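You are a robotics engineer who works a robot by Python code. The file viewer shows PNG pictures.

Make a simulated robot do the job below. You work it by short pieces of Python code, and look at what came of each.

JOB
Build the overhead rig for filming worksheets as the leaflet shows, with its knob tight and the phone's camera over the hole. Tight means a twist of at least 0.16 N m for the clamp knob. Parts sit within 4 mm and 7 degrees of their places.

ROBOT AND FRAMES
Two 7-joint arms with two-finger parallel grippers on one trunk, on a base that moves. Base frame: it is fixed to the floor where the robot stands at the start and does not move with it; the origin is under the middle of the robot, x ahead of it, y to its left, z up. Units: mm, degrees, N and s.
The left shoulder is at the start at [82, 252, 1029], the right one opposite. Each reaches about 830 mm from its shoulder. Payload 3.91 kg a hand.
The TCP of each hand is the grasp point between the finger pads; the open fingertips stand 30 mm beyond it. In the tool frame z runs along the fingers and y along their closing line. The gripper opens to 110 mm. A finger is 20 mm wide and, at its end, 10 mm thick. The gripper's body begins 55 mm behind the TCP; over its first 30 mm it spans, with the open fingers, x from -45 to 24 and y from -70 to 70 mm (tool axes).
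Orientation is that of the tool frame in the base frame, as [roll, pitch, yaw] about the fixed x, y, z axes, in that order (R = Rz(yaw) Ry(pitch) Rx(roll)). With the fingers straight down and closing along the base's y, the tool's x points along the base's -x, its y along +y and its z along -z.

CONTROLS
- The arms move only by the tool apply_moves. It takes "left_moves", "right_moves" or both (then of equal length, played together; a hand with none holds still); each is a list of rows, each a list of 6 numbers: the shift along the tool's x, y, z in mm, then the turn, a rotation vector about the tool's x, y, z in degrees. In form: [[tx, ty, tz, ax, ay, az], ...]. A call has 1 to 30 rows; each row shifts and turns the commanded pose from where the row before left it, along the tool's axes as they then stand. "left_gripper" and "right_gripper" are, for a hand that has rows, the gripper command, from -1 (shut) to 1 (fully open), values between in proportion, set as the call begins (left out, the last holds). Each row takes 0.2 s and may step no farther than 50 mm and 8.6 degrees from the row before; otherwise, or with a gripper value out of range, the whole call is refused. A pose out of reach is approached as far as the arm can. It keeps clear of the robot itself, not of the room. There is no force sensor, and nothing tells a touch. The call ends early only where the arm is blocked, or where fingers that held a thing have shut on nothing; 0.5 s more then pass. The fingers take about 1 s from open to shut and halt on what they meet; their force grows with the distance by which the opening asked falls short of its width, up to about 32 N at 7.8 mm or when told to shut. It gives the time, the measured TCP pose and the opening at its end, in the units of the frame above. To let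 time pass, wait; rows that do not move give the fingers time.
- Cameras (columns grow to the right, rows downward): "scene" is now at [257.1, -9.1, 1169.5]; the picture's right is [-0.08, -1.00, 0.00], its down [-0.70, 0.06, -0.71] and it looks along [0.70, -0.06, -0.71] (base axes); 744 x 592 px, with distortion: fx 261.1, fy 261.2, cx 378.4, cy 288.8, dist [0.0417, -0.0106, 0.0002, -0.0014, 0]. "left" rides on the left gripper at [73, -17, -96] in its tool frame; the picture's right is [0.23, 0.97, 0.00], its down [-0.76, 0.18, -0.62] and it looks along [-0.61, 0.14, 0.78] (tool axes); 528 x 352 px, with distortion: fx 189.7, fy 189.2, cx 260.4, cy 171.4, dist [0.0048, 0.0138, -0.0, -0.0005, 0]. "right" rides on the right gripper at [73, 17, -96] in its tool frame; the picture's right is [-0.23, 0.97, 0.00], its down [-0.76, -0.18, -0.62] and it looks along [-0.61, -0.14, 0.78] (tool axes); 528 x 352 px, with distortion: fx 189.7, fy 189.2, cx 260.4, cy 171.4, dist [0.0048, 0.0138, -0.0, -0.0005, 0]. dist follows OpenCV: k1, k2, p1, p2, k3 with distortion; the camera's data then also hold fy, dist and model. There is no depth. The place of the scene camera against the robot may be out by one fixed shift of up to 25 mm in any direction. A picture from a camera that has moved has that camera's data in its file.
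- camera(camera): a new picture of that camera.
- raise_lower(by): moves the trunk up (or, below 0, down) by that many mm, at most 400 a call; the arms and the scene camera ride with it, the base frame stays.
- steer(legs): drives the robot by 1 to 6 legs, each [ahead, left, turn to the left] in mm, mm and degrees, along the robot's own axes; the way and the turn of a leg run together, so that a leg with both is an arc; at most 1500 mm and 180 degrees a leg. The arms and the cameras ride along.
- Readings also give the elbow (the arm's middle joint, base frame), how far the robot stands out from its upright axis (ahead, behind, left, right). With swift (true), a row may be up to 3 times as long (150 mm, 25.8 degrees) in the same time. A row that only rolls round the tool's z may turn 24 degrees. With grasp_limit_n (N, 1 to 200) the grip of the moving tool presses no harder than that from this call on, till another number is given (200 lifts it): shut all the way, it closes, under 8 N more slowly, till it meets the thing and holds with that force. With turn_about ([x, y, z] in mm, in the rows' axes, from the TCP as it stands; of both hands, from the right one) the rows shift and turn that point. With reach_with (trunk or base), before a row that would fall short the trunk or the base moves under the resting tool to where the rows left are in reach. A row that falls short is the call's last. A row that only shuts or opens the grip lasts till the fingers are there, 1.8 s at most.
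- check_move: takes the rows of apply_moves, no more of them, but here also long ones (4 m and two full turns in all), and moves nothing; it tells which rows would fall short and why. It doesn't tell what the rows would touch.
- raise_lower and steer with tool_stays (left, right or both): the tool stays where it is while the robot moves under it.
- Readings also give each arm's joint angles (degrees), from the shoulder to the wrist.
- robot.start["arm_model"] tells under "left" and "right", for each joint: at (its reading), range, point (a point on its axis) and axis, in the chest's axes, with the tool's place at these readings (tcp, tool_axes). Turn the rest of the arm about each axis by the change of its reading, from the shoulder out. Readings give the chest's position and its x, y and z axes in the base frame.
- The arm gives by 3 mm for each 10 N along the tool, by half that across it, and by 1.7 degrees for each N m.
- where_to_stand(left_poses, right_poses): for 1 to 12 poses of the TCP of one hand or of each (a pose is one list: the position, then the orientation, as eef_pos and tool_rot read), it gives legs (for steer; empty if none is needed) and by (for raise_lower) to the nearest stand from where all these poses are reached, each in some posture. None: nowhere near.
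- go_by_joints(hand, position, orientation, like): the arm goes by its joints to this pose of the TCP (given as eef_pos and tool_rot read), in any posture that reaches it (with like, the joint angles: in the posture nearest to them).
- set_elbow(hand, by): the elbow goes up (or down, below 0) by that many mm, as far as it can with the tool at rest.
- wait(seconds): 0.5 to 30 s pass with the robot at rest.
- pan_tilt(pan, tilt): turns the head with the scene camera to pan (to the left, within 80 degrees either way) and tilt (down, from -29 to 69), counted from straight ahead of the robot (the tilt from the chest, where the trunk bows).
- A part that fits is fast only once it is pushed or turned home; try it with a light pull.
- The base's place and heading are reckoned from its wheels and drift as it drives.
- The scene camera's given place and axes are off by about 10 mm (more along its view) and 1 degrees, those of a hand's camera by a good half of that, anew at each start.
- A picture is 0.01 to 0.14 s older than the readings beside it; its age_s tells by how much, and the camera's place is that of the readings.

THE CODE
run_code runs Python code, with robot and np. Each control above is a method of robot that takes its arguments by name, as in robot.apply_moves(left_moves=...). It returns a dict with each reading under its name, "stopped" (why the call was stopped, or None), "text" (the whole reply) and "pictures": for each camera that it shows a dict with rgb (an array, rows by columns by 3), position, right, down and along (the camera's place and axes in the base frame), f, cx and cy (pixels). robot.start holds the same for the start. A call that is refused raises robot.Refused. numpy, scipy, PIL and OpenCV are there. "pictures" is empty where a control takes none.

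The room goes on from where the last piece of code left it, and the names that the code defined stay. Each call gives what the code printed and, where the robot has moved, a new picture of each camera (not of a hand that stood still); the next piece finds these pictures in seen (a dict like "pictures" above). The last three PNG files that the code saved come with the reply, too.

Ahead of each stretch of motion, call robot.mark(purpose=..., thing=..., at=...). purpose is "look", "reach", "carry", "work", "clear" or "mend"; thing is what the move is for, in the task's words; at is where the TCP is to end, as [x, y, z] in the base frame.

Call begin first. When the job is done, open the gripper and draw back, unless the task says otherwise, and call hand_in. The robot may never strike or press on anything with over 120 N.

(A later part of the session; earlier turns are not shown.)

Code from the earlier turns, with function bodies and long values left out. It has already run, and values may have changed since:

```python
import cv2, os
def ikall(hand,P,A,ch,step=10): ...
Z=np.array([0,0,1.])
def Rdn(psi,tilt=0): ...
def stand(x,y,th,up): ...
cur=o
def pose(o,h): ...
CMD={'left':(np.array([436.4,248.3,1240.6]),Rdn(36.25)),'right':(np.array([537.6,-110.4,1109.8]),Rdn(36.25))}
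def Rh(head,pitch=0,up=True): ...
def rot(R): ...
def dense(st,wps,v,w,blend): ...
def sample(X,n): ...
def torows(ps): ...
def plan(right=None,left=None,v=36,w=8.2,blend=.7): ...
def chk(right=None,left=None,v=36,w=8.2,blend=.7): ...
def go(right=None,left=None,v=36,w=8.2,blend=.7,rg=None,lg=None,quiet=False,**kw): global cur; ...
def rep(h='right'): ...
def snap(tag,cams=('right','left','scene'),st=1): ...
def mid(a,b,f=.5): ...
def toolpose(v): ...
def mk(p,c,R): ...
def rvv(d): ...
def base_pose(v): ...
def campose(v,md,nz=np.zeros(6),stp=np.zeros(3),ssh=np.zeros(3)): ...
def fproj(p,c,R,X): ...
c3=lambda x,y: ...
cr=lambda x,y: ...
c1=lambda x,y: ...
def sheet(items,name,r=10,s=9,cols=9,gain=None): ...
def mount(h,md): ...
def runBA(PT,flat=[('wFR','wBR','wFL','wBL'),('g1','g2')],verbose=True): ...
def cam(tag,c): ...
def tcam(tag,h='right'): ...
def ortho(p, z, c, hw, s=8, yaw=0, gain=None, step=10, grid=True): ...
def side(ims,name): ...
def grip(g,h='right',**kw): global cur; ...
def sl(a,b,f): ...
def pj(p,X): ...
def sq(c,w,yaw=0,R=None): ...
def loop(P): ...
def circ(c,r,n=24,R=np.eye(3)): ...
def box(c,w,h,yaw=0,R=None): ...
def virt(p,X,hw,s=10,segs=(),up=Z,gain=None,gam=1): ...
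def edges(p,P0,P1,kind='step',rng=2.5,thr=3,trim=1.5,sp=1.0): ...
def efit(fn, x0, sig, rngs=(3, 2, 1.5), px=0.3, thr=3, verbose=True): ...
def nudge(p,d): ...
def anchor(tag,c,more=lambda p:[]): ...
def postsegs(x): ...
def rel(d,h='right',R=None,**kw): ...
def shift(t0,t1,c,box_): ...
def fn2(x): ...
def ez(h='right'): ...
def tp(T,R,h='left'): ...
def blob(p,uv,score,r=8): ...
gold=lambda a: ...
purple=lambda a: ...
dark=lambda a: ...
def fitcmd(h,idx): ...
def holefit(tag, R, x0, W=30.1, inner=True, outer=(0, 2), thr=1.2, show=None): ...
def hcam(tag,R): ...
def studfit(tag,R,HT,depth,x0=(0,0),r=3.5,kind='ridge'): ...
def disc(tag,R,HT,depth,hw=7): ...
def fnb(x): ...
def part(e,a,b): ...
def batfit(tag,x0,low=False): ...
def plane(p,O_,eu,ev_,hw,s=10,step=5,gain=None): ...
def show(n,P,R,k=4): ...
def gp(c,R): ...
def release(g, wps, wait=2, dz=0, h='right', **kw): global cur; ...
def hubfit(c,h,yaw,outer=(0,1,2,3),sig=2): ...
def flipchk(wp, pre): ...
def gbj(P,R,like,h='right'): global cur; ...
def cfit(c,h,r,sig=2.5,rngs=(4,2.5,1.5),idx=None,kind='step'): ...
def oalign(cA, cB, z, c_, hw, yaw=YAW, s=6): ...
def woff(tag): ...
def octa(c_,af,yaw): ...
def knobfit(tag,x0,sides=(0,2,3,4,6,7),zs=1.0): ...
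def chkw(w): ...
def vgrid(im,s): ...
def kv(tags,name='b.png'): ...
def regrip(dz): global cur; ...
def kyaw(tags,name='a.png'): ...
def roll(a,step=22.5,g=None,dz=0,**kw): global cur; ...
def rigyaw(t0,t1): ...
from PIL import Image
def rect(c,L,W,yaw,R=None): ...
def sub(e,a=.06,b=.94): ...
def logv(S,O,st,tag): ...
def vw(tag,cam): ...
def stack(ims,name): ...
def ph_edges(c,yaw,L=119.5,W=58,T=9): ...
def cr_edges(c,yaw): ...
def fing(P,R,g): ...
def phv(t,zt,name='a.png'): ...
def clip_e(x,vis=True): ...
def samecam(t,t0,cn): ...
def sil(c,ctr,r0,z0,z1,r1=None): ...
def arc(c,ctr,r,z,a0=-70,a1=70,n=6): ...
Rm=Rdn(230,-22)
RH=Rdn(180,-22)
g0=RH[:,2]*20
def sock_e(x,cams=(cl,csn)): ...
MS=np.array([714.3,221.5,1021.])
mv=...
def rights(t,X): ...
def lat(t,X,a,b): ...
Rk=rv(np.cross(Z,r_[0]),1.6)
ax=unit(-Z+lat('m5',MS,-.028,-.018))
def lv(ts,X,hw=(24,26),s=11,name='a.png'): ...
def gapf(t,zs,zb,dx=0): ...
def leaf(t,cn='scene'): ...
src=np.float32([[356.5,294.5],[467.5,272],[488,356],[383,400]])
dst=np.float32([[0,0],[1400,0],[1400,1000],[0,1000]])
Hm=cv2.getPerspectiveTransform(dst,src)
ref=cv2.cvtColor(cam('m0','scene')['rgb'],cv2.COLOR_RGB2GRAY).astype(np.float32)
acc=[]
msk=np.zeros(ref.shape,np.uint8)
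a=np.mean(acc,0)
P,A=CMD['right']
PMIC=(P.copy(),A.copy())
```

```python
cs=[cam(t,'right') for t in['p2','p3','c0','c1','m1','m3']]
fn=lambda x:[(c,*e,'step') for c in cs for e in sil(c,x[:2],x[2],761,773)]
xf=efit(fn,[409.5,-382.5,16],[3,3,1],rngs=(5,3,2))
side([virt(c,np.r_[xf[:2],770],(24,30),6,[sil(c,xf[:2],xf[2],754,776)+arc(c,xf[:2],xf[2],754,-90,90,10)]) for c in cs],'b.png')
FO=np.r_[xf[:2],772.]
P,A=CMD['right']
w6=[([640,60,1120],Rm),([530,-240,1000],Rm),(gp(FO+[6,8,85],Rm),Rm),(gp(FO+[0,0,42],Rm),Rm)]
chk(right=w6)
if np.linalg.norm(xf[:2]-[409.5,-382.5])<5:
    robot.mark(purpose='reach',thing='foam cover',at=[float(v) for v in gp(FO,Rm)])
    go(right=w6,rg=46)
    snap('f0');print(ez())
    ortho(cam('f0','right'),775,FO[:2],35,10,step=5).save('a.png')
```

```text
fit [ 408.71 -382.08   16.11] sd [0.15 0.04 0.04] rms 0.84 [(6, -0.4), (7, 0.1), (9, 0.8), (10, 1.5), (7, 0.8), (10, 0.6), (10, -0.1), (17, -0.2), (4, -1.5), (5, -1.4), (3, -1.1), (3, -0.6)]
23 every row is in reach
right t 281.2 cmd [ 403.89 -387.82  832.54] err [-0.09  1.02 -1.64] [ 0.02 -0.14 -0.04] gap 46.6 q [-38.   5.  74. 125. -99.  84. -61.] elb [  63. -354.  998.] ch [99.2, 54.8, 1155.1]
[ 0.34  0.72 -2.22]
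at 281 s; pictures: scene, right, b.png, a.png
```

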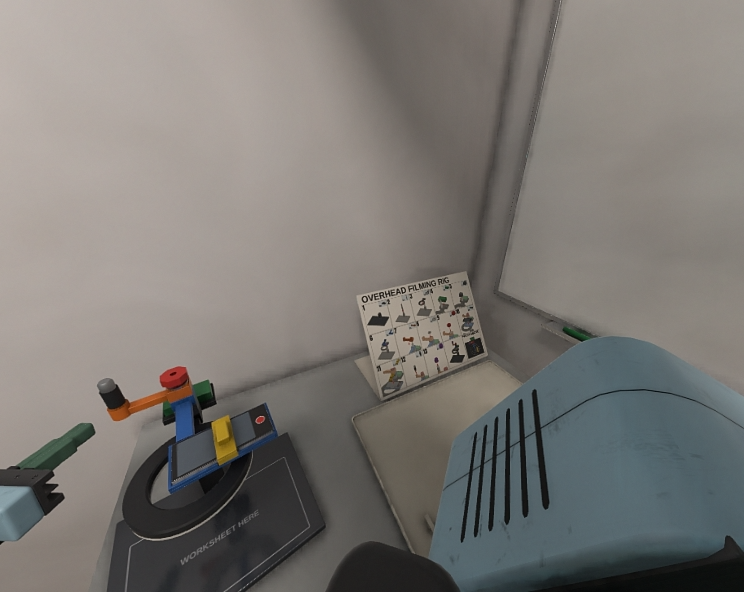

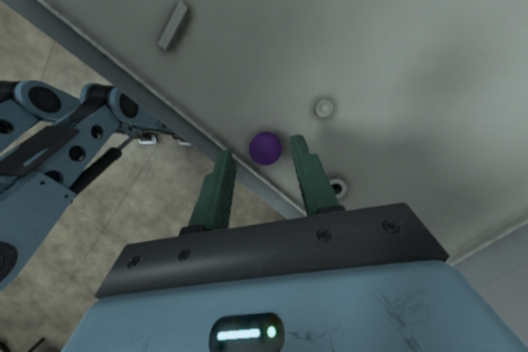

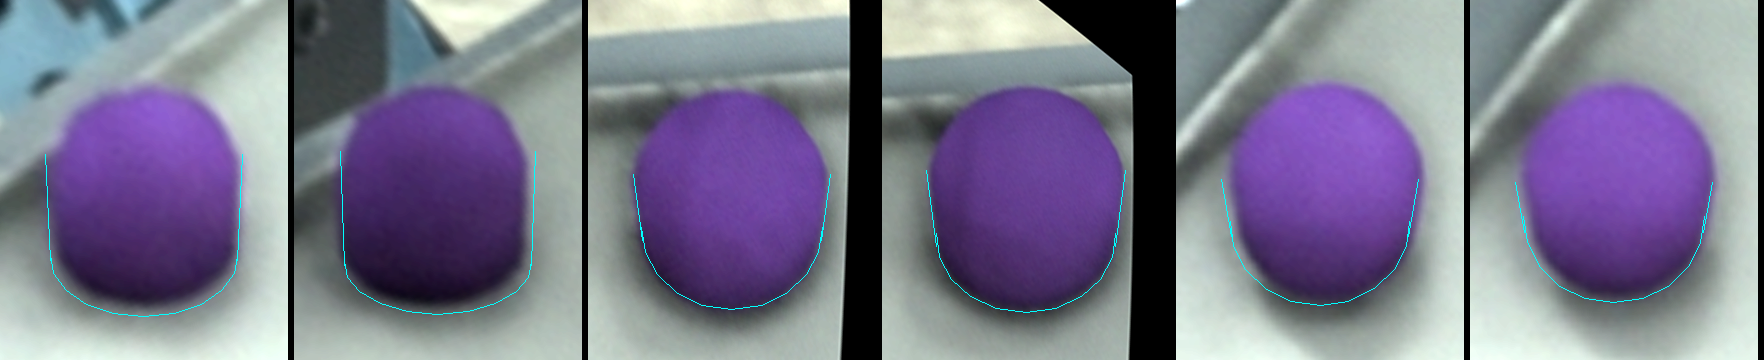

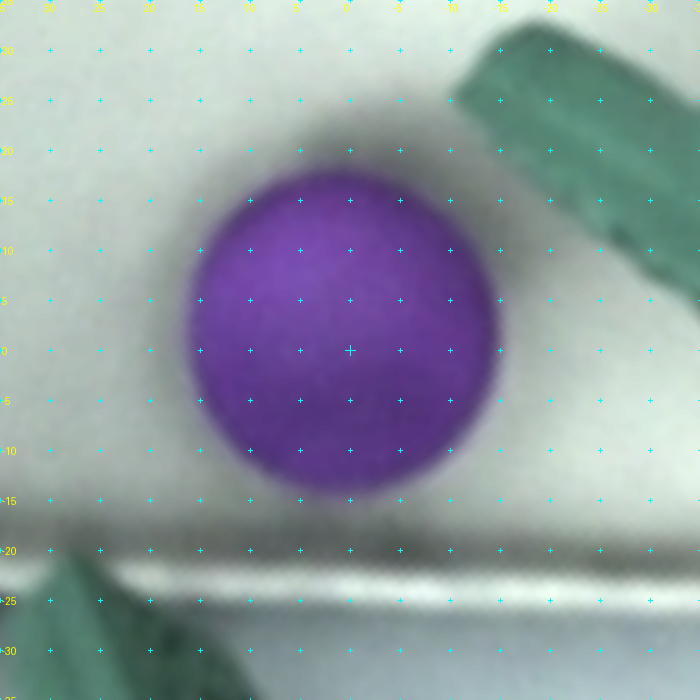

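```python
FO=np.array([409.2,-381.8,771.]);Rf=Rdn(205,-22)
e_=.6*ez()
w7=[(gp(FO+[0,0,14],Rf)-e_,Rf),(gp(FO,Rf)-e_,Rf)]
X_,T_=dense(CMD['right'],w7,14,8.2,.5);tx=robot.check_move(right_moves=torows(sample(X_,int(np.ceil(T_))+1)))['text'];print(tx[:300])
if tx.startswith('every row'):
    go(right=w7,v=14,blend=.5,rg=42)
    snap('f1');print(ez())
    h=hcam('f1',RH)
    side([ortho(h,g0[2]+4,g0[:2],35,10,step=5),ortho(cam('f1','right'),760,FO[:2],35,10,step=5)],'a.png')
```

```text
every row is in reach
right t 282.8 cmd [ 402.21 -385.4   790.87] err [ 0.39 -0.1  -0.87] [ 0.21 -0.01 -0.02] gap 42.2 q [ -32.   -3.   71.  127. -113.   78.  -41.] elb [  49. -314.  962.] ch [99.3, 54.8, 1154.9]
[ 0.46 -0.24 -1.44]
at 283 s; pictures: scene, right, a.png
```

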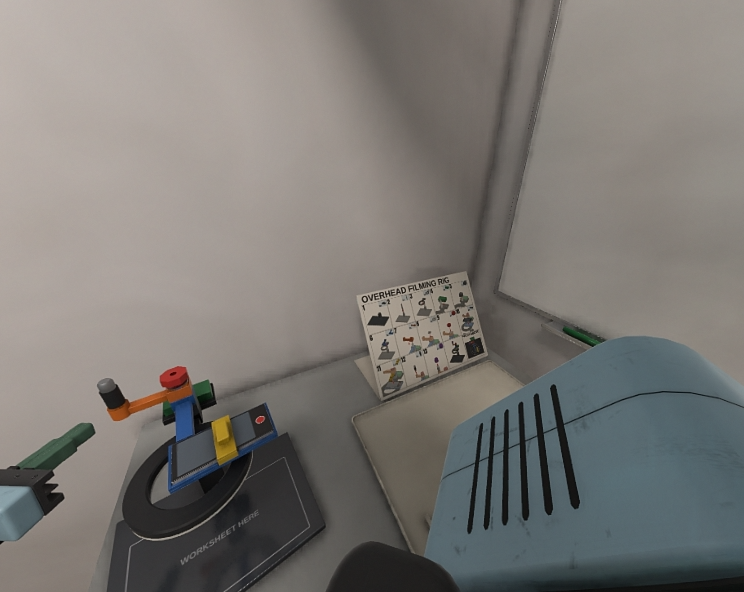

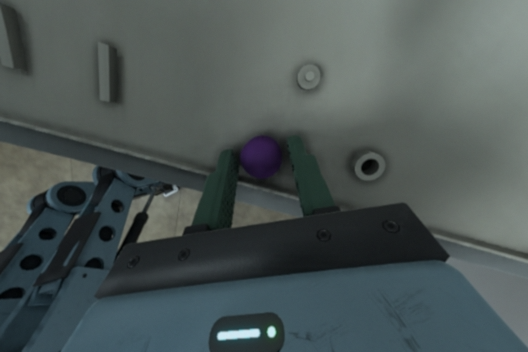

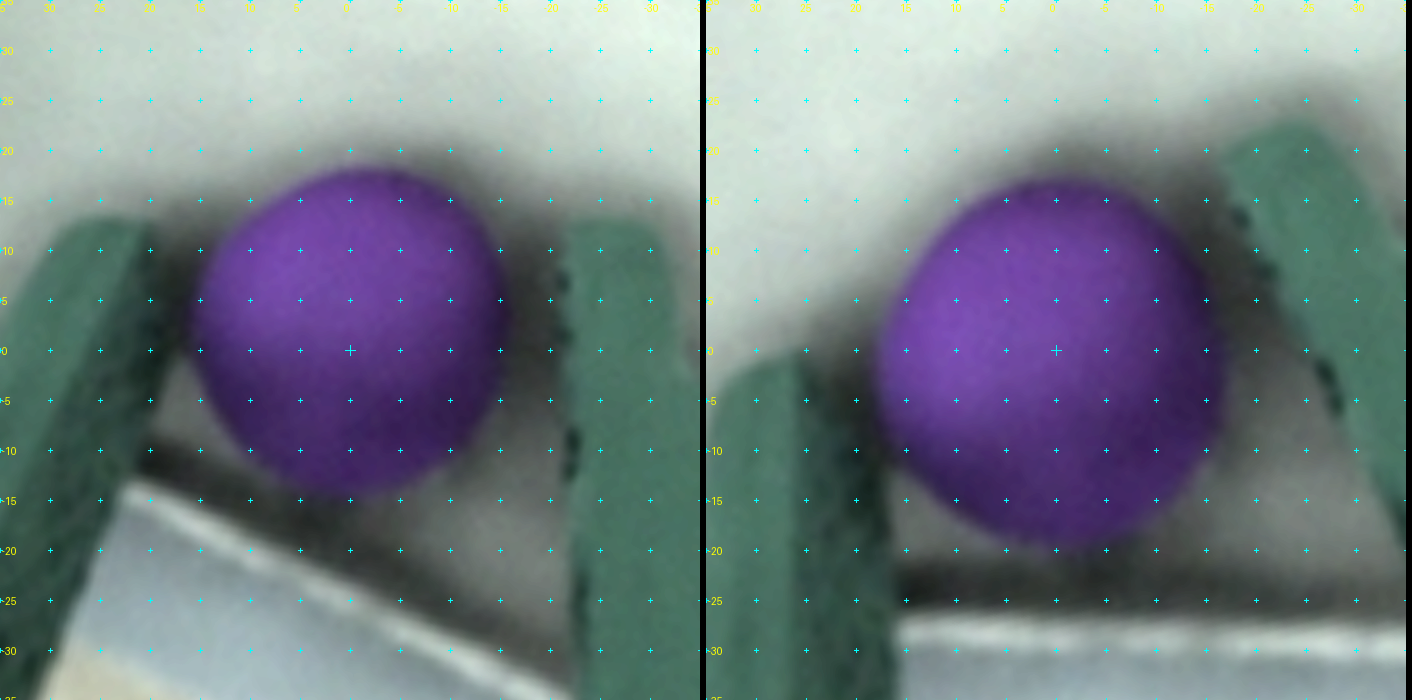

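```python
grip(0,grasp_limit_n=20)
snap('f2');print(ez())
Pm,Am=PMIC;axm=Rk@Z
PF=Pm+axm*(1091+18.5+1-Pm[2])/axm[2]
P,A=CMD['right']
w8=[(P+[8,2,60],Rf),([530,-240,1020],Rdn(222,-22)),([640,60,1130],Am),(PF+[-9,-9,22],Am),(PF,Am)]
X_,T_=dense(CMD['right'],w8,36,8.2,.7);tx=robot.check_move(right_moves=torows(sample(X_,min(30,int(np.ceil(T_))+1))))['text'];print(tx[:300],PF)
if tx.startswith('every row') and 26<cur['right_finger_gap']<34:
    robot.mark(purpose='carry',thing='foam cover',at=[float(v) for v in PF-axm*22])
    go(right=w8)
    snap('f3');print(ez())
    HD=MS+[0,0,47]
    mv('f3',HD,(26,35),11)
```

```text
right t 283.6 cmd [ 402.21 -385.4   790.87] err [ 0.49 -0.   -0.97] [ 0.21 -0.01 -0.02] gap 30.1 q [ -32.   -3.   71.  127. -113.   78.  -41.] elb [  49. -314.  962.] ch [99.3, 54.8, 1154.9]
[ 0.69 -0.05 -1.52]
every row is in reach [ 706.45  213.85 1110.5 ]
right t 289.0 cmd [ 706.45  213.85 1110.5 ] err [ 1.75 -2.45 -2.3 ] [ 0.18  0.1  -0.31] gap 30.0 q [-43. 140.  80.  86. -87.  76.  32.] elb [ 582. -146. 1242.] ch [99.3, 54.8, 1155.3]
[ 1.99 -2.51 -3.05]
at 289 s; pictures: scene, right, a.png
```

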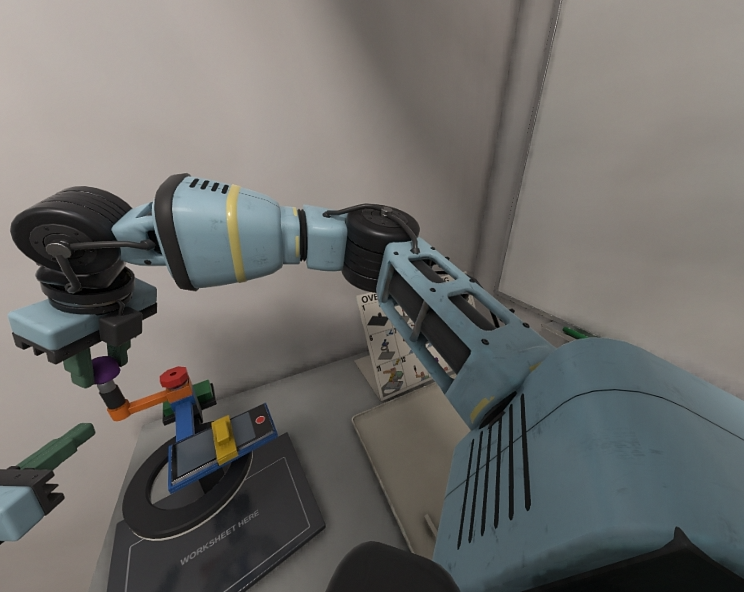

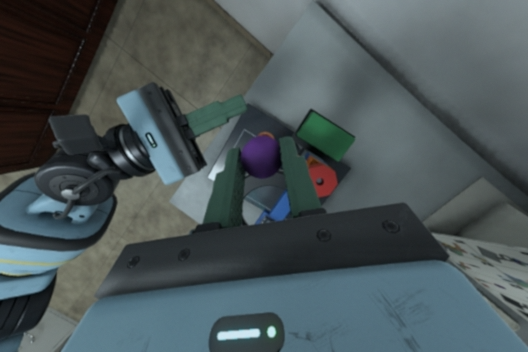

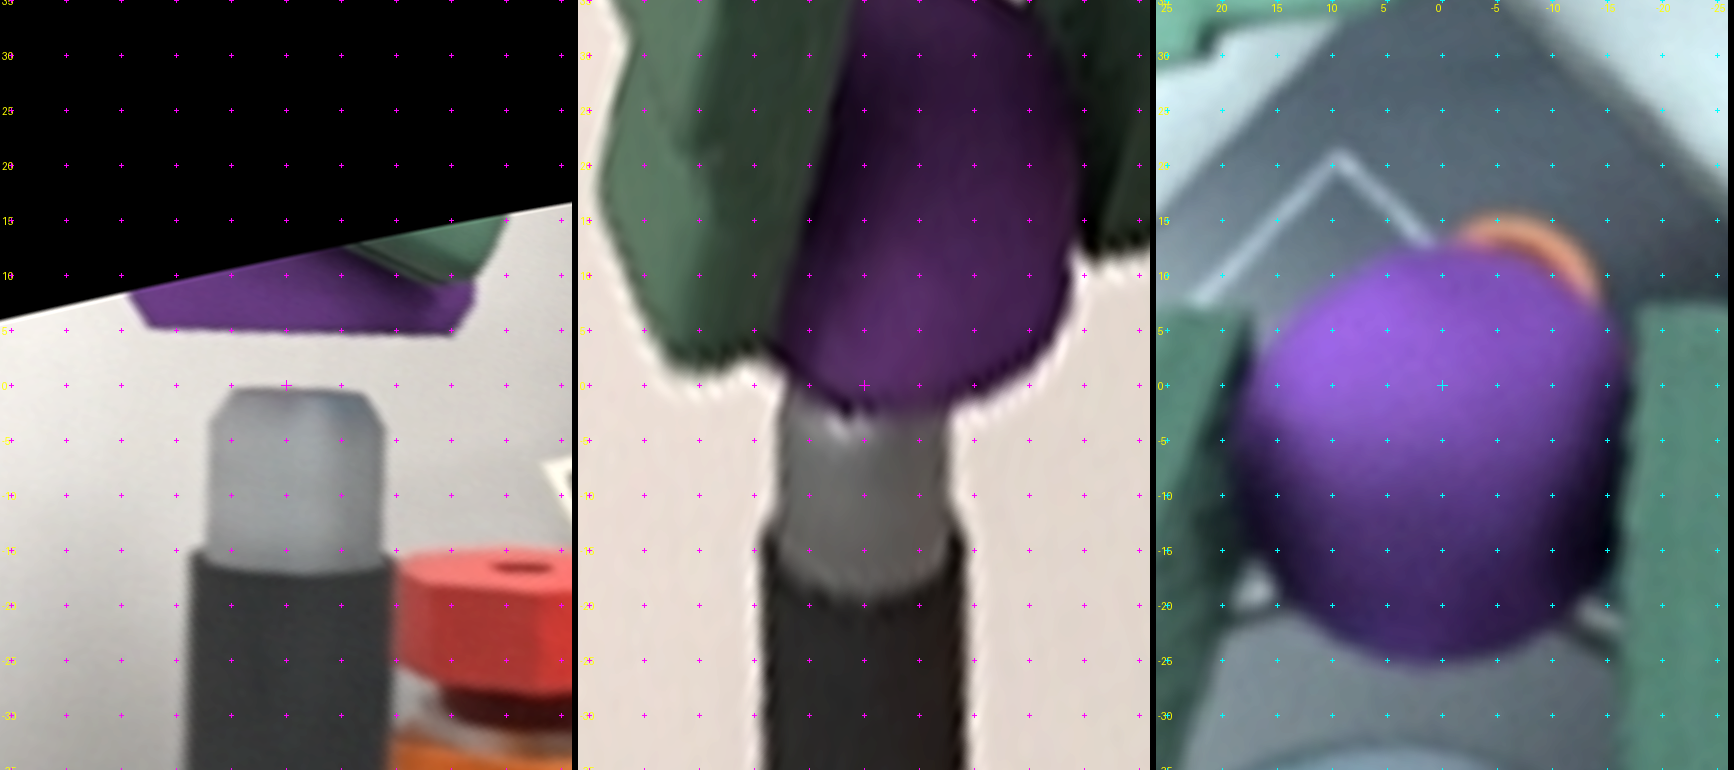

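```python
rel(lat('f3',HD,-.15,-3.0)-axm*4,v=2.5)
snap('f4');print(ez())
mv('f4',HD,(26,35),11)
```

```text
right t 289.9 cmd [ 705.05  216.53 1106.5 ] err [ 1.55 -0.83 -2.1 ] [ 0.18  0.1  -0.31] gap 30.0 q [-43. 140.  80.  86. -87.  75.  33.] elb [ 586. -139. 1241.] ch [99.2, 54.7, 1155.3]
[ 1.73 -1.23 -2.72]
at 290 s; pictures: scene, right, a.png
```

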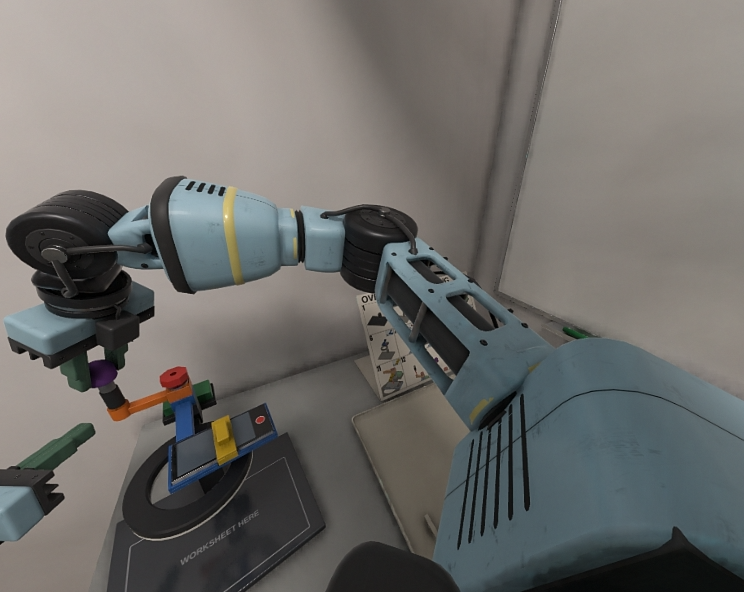

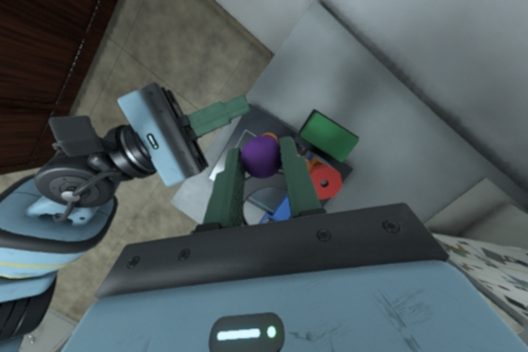

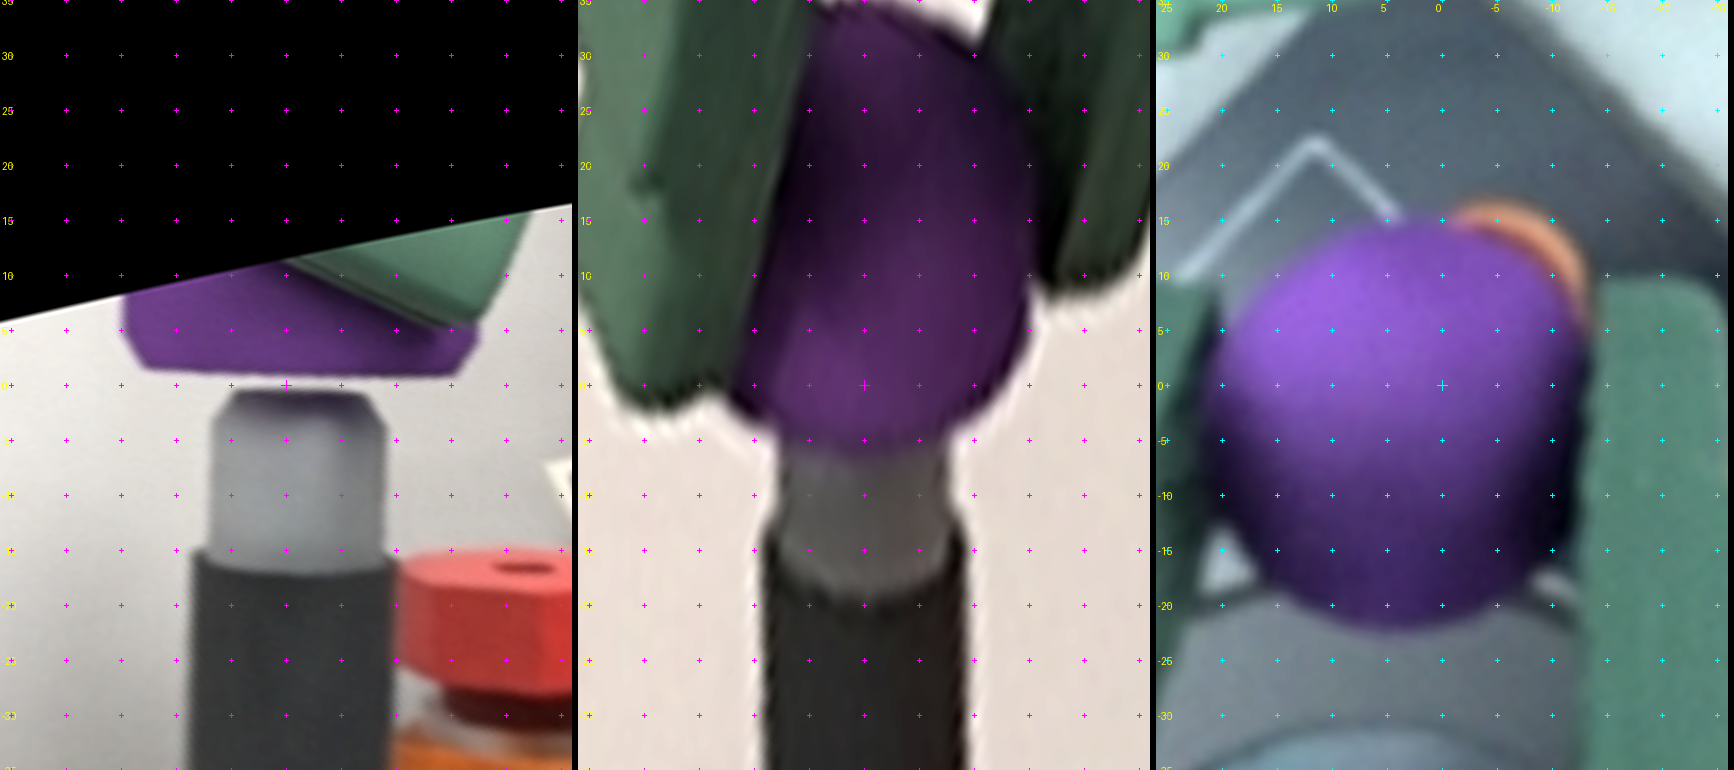

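```python
rel(lat('f3',HD,0,.25)-axm*13,v=3.5)
snap('f5');print(ez())
mv('f5',HD-[0,0,10],(26,35),11)
```

```text
right t 291.4 cmd [ 705.49  216.52 1093.51] err [-0.09 -0.12 -1.51] [ 0.18  0.1  -0.31] gap 30.0 q [-45. 140.  81.  87. -88.  75.  33.] elb [ 587. -141. 1233.] ch [98.2, 55.1, 1157.8]
[ 0.16 -0.05 -1.53]
at 291 s; pictures: scene, right, a.png
```

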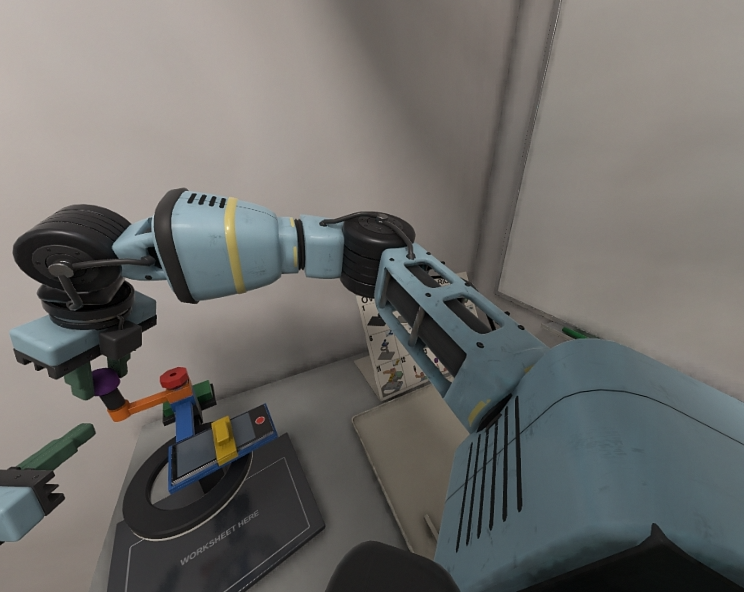

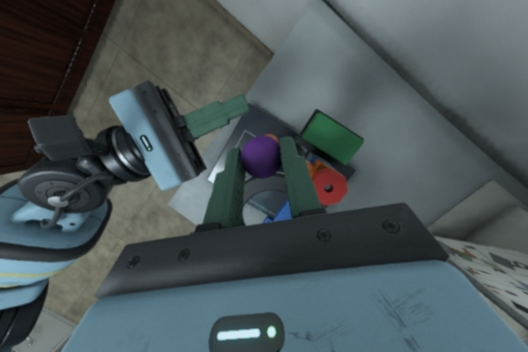

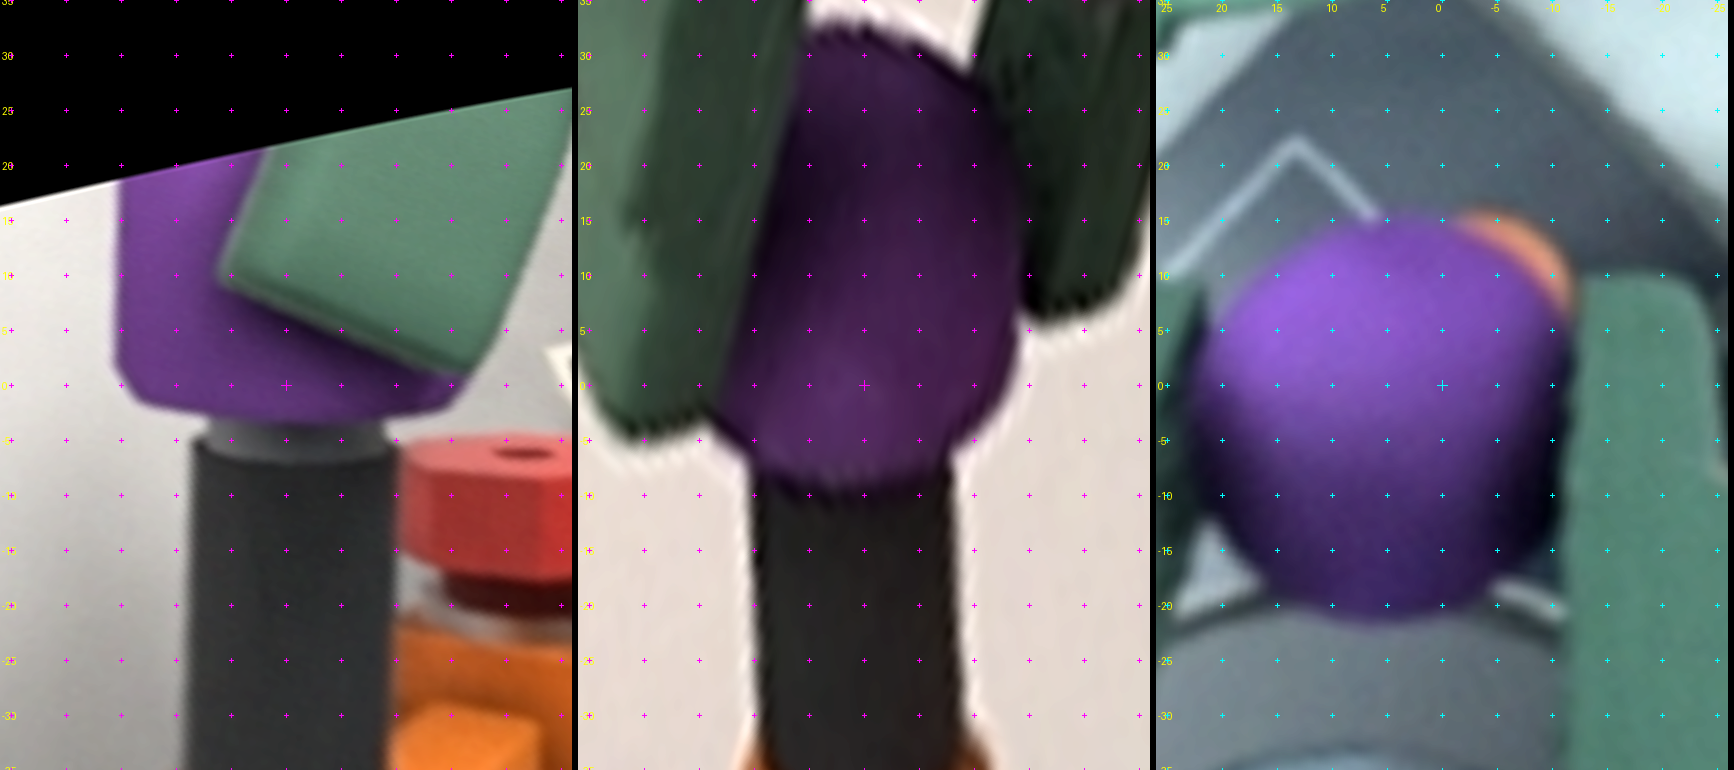

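```python
P,A=CMD['right'];d=lat('f3',HD,.5,1.4)
robot.mark(purpose='work',thing='foam cover',at=[float(v) for v in P+d-axm*7.5])
go(right=[(P+d-axm*2.5,A),(P+d-axm*7.5,A)],v=2.5,blend=.4)
snap('f6');print(ez(),shift('f4','f6','right',(238,132,284,180)))
mv('f6',HD-[0,0,25],(26,40),11)
```

```text
right t 292.6 cmd [ 705.97  215.23 1086.01] err [ 1.93 -1.13  1.29] [ 0.25  0.04 -0.31] gap 30.0 q [-45. 139.  80.  87. -89.  74.  34.] elb [ 583. -143. 1234.] ch [98.0, 54.9, 1157.8]
[ 1.47 -1.12  1.02] (array([-0.17,  0.73]), 0.925)
at 293 s; pictures: scene, right, a.png
```

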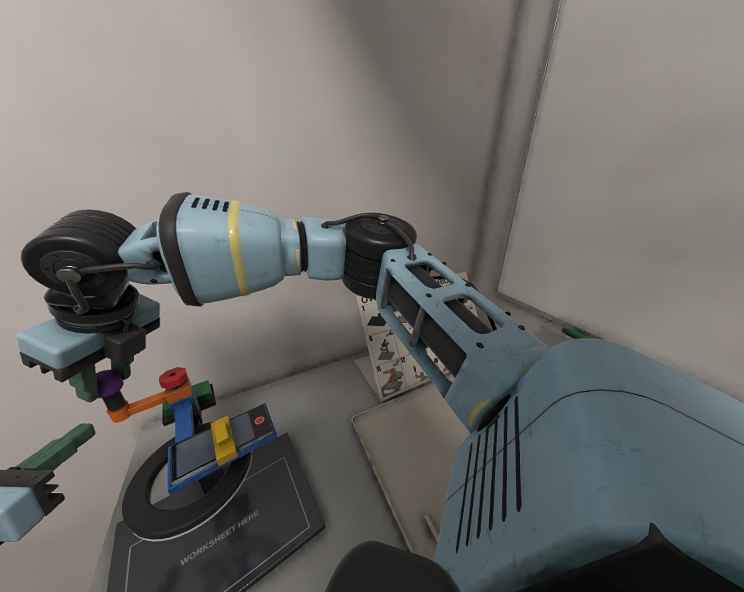

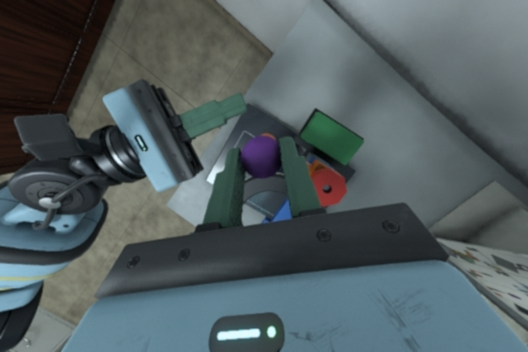

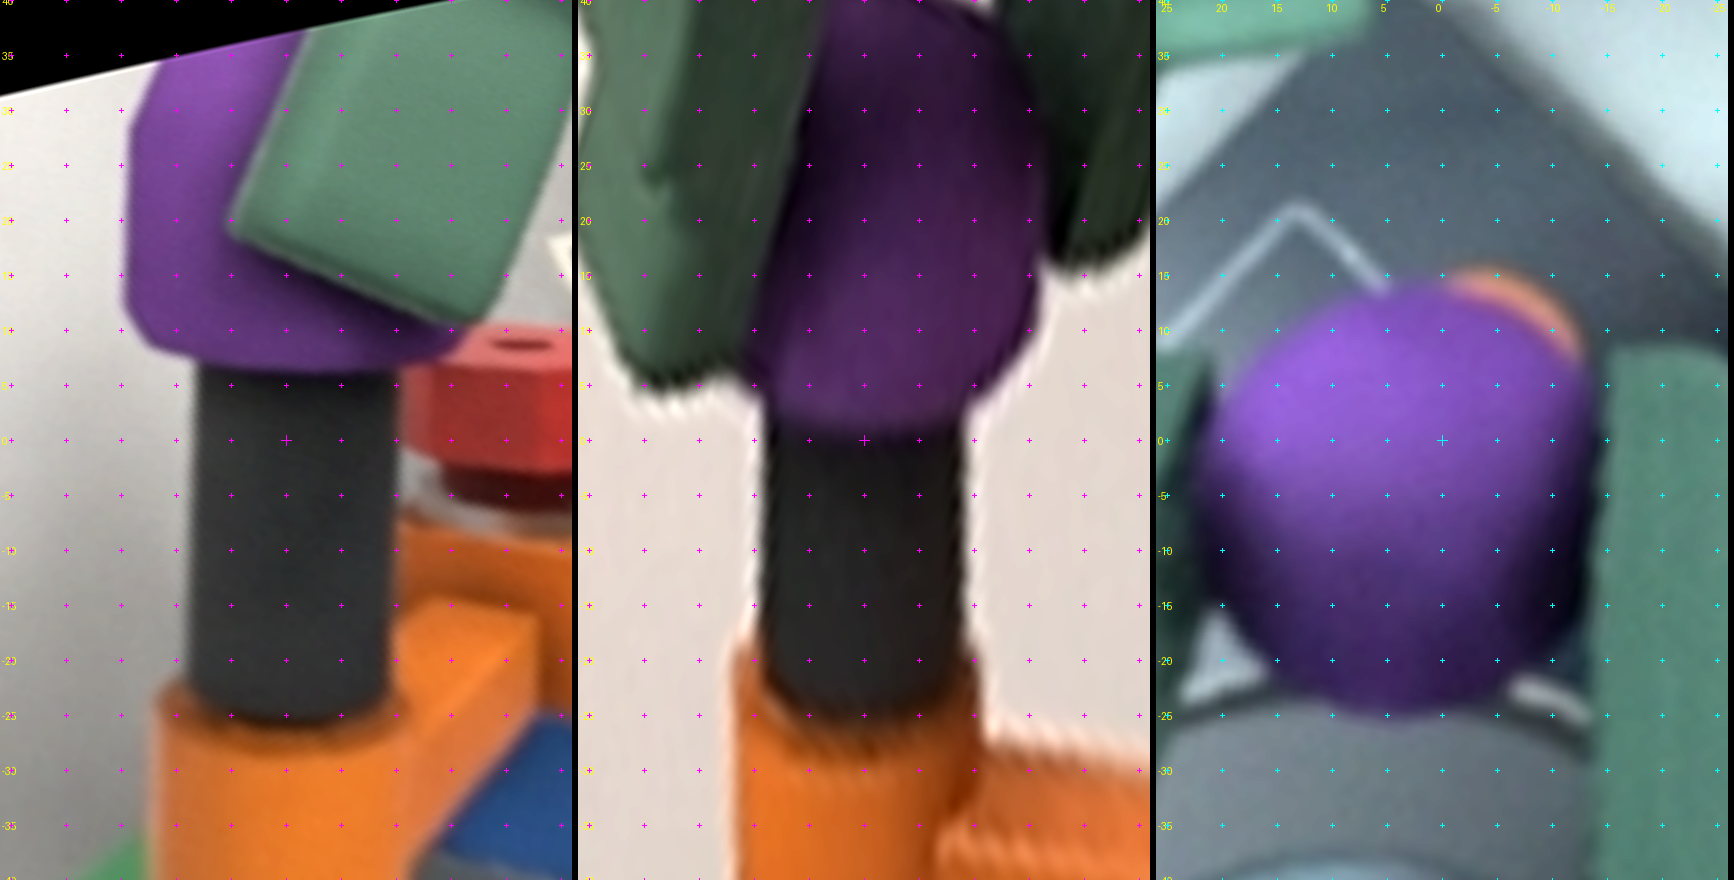

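```python
rel(-axm*1.8,v=1.5)
snap('f7');print(ez())
rel(axm*8,v=3)
snap('f8');print(ez())
lv(['f6','f7','f8'],HD-[0,0,25],(24,36),11)
gapf('f7',-3.5,-1.8);gapf('f8',-1.3,.3)
```

```text
right t 293.4 cmd [ 706.01  215.26 1084.21] err [-0.21 -1.06  1.79] [ 0.41 -0.09 -0.31] gap 30.0 q [-45. 139.  80.  88. -89.  74.  34.] elb [ 583. -143. 1234.] ch [97.9, 55.0, 1157.8]
[-0.04 -0.85  1.59]
right t 294.4 cmd [ 705.82  215.14 1092.21] err [ 1.98 -1.44 -2.01] [ 0.22  0.31 -0.23] gap 30.0 q [-45. 139.  80.  87. -88.  74.  33.] elb [ 587. -139. 1236.] ch [98.1, 55.1, 1157.8]
[ 1.6  -1.16 -2.12]
f7 [ 0.16 -2.43  0.44 -2.74] gap -0.32
f8 [ 1.04 -0.24  0.46 -0.82] gap -0.57
at 294 s; pictures: scene, right, a.png
```

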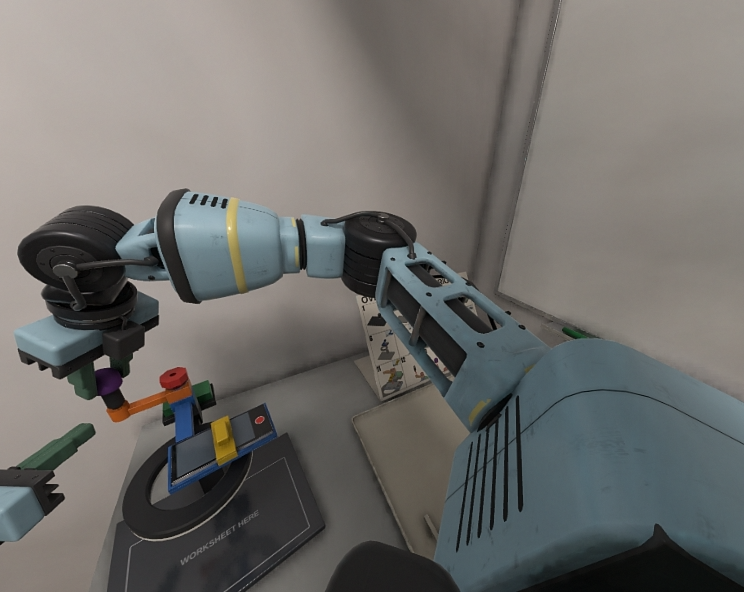

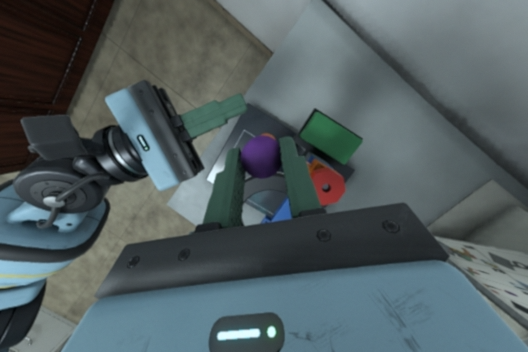

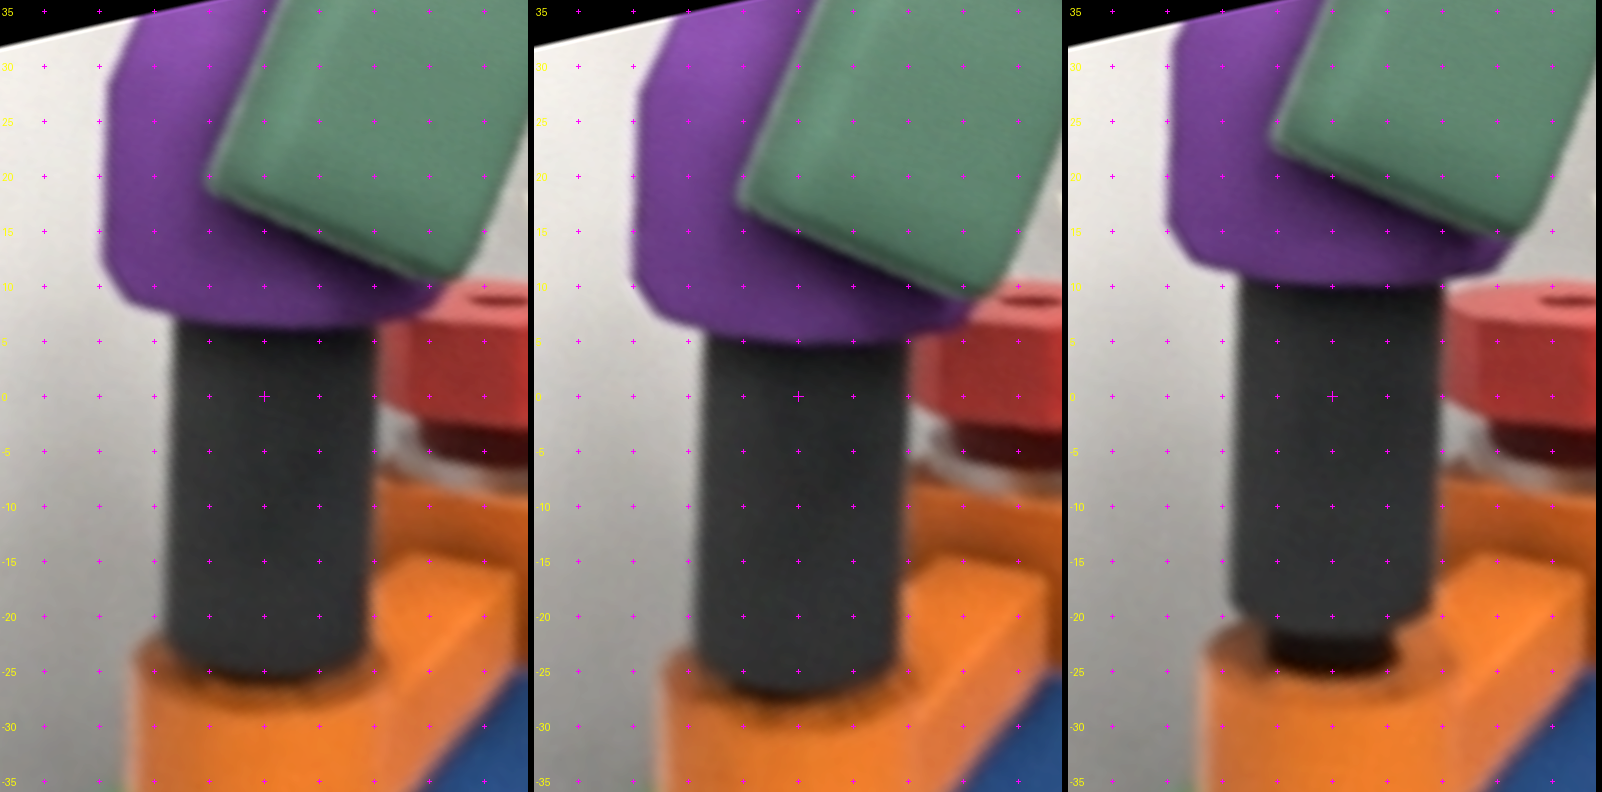

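```python
rel(-axm*5,v=2.5)
snap('f9');print(ez())
P,A=CMD['right']
wq=[(P-A[:,2]*20+[0,0,8],A),(P+[-38,-45,48],A)]
chk(right=wq)
robot.mark(purpose='clear',thing='foam cover',at=[float(v) for v in wq[-1][0]])
release(56,wq,wait=3)
snap('f10')
mv('f10',HD-[0,0,20],(28,45),10)
c0=cam('p2','left')
side([virt(samecam(t,'p2','left'),[722,153,1025],(35,35),9) for t in['p2','f10']],'b.png')
side([virt(samecam(t,'p2','scene'),[722,153,1025],(35,35),9) for t in['p2','f10']],'c.png')
```

```text
right t 294.9 cmd [ 705.94  215.21 1087.21] err [ 0.96 -1.01  0.09] [ 0.29  0.24 -0.13] gap 30.0 q [-45. 139.  80.  87. -88.  74.  34.] elb [ 587. -139. 1236.] ch [98.2, 55.0, 1157.8]
[ 0.75 -0.74  0.23]
4 every row is in reach
right t 297.1 cmd [ 667.94  170.21 1135.21] err [ 0.46 -0.61 -2.71] [ 0.37  0.18 -0.03] gap 56.1 q [-38. 132.  81.  99. -86.  80.  38.] elb [ 573. -186. 1253.] ch [97.6, 56.7, 1156.9]
at 297 s; pictures: scene, right, a.png, b.png, c.png
```

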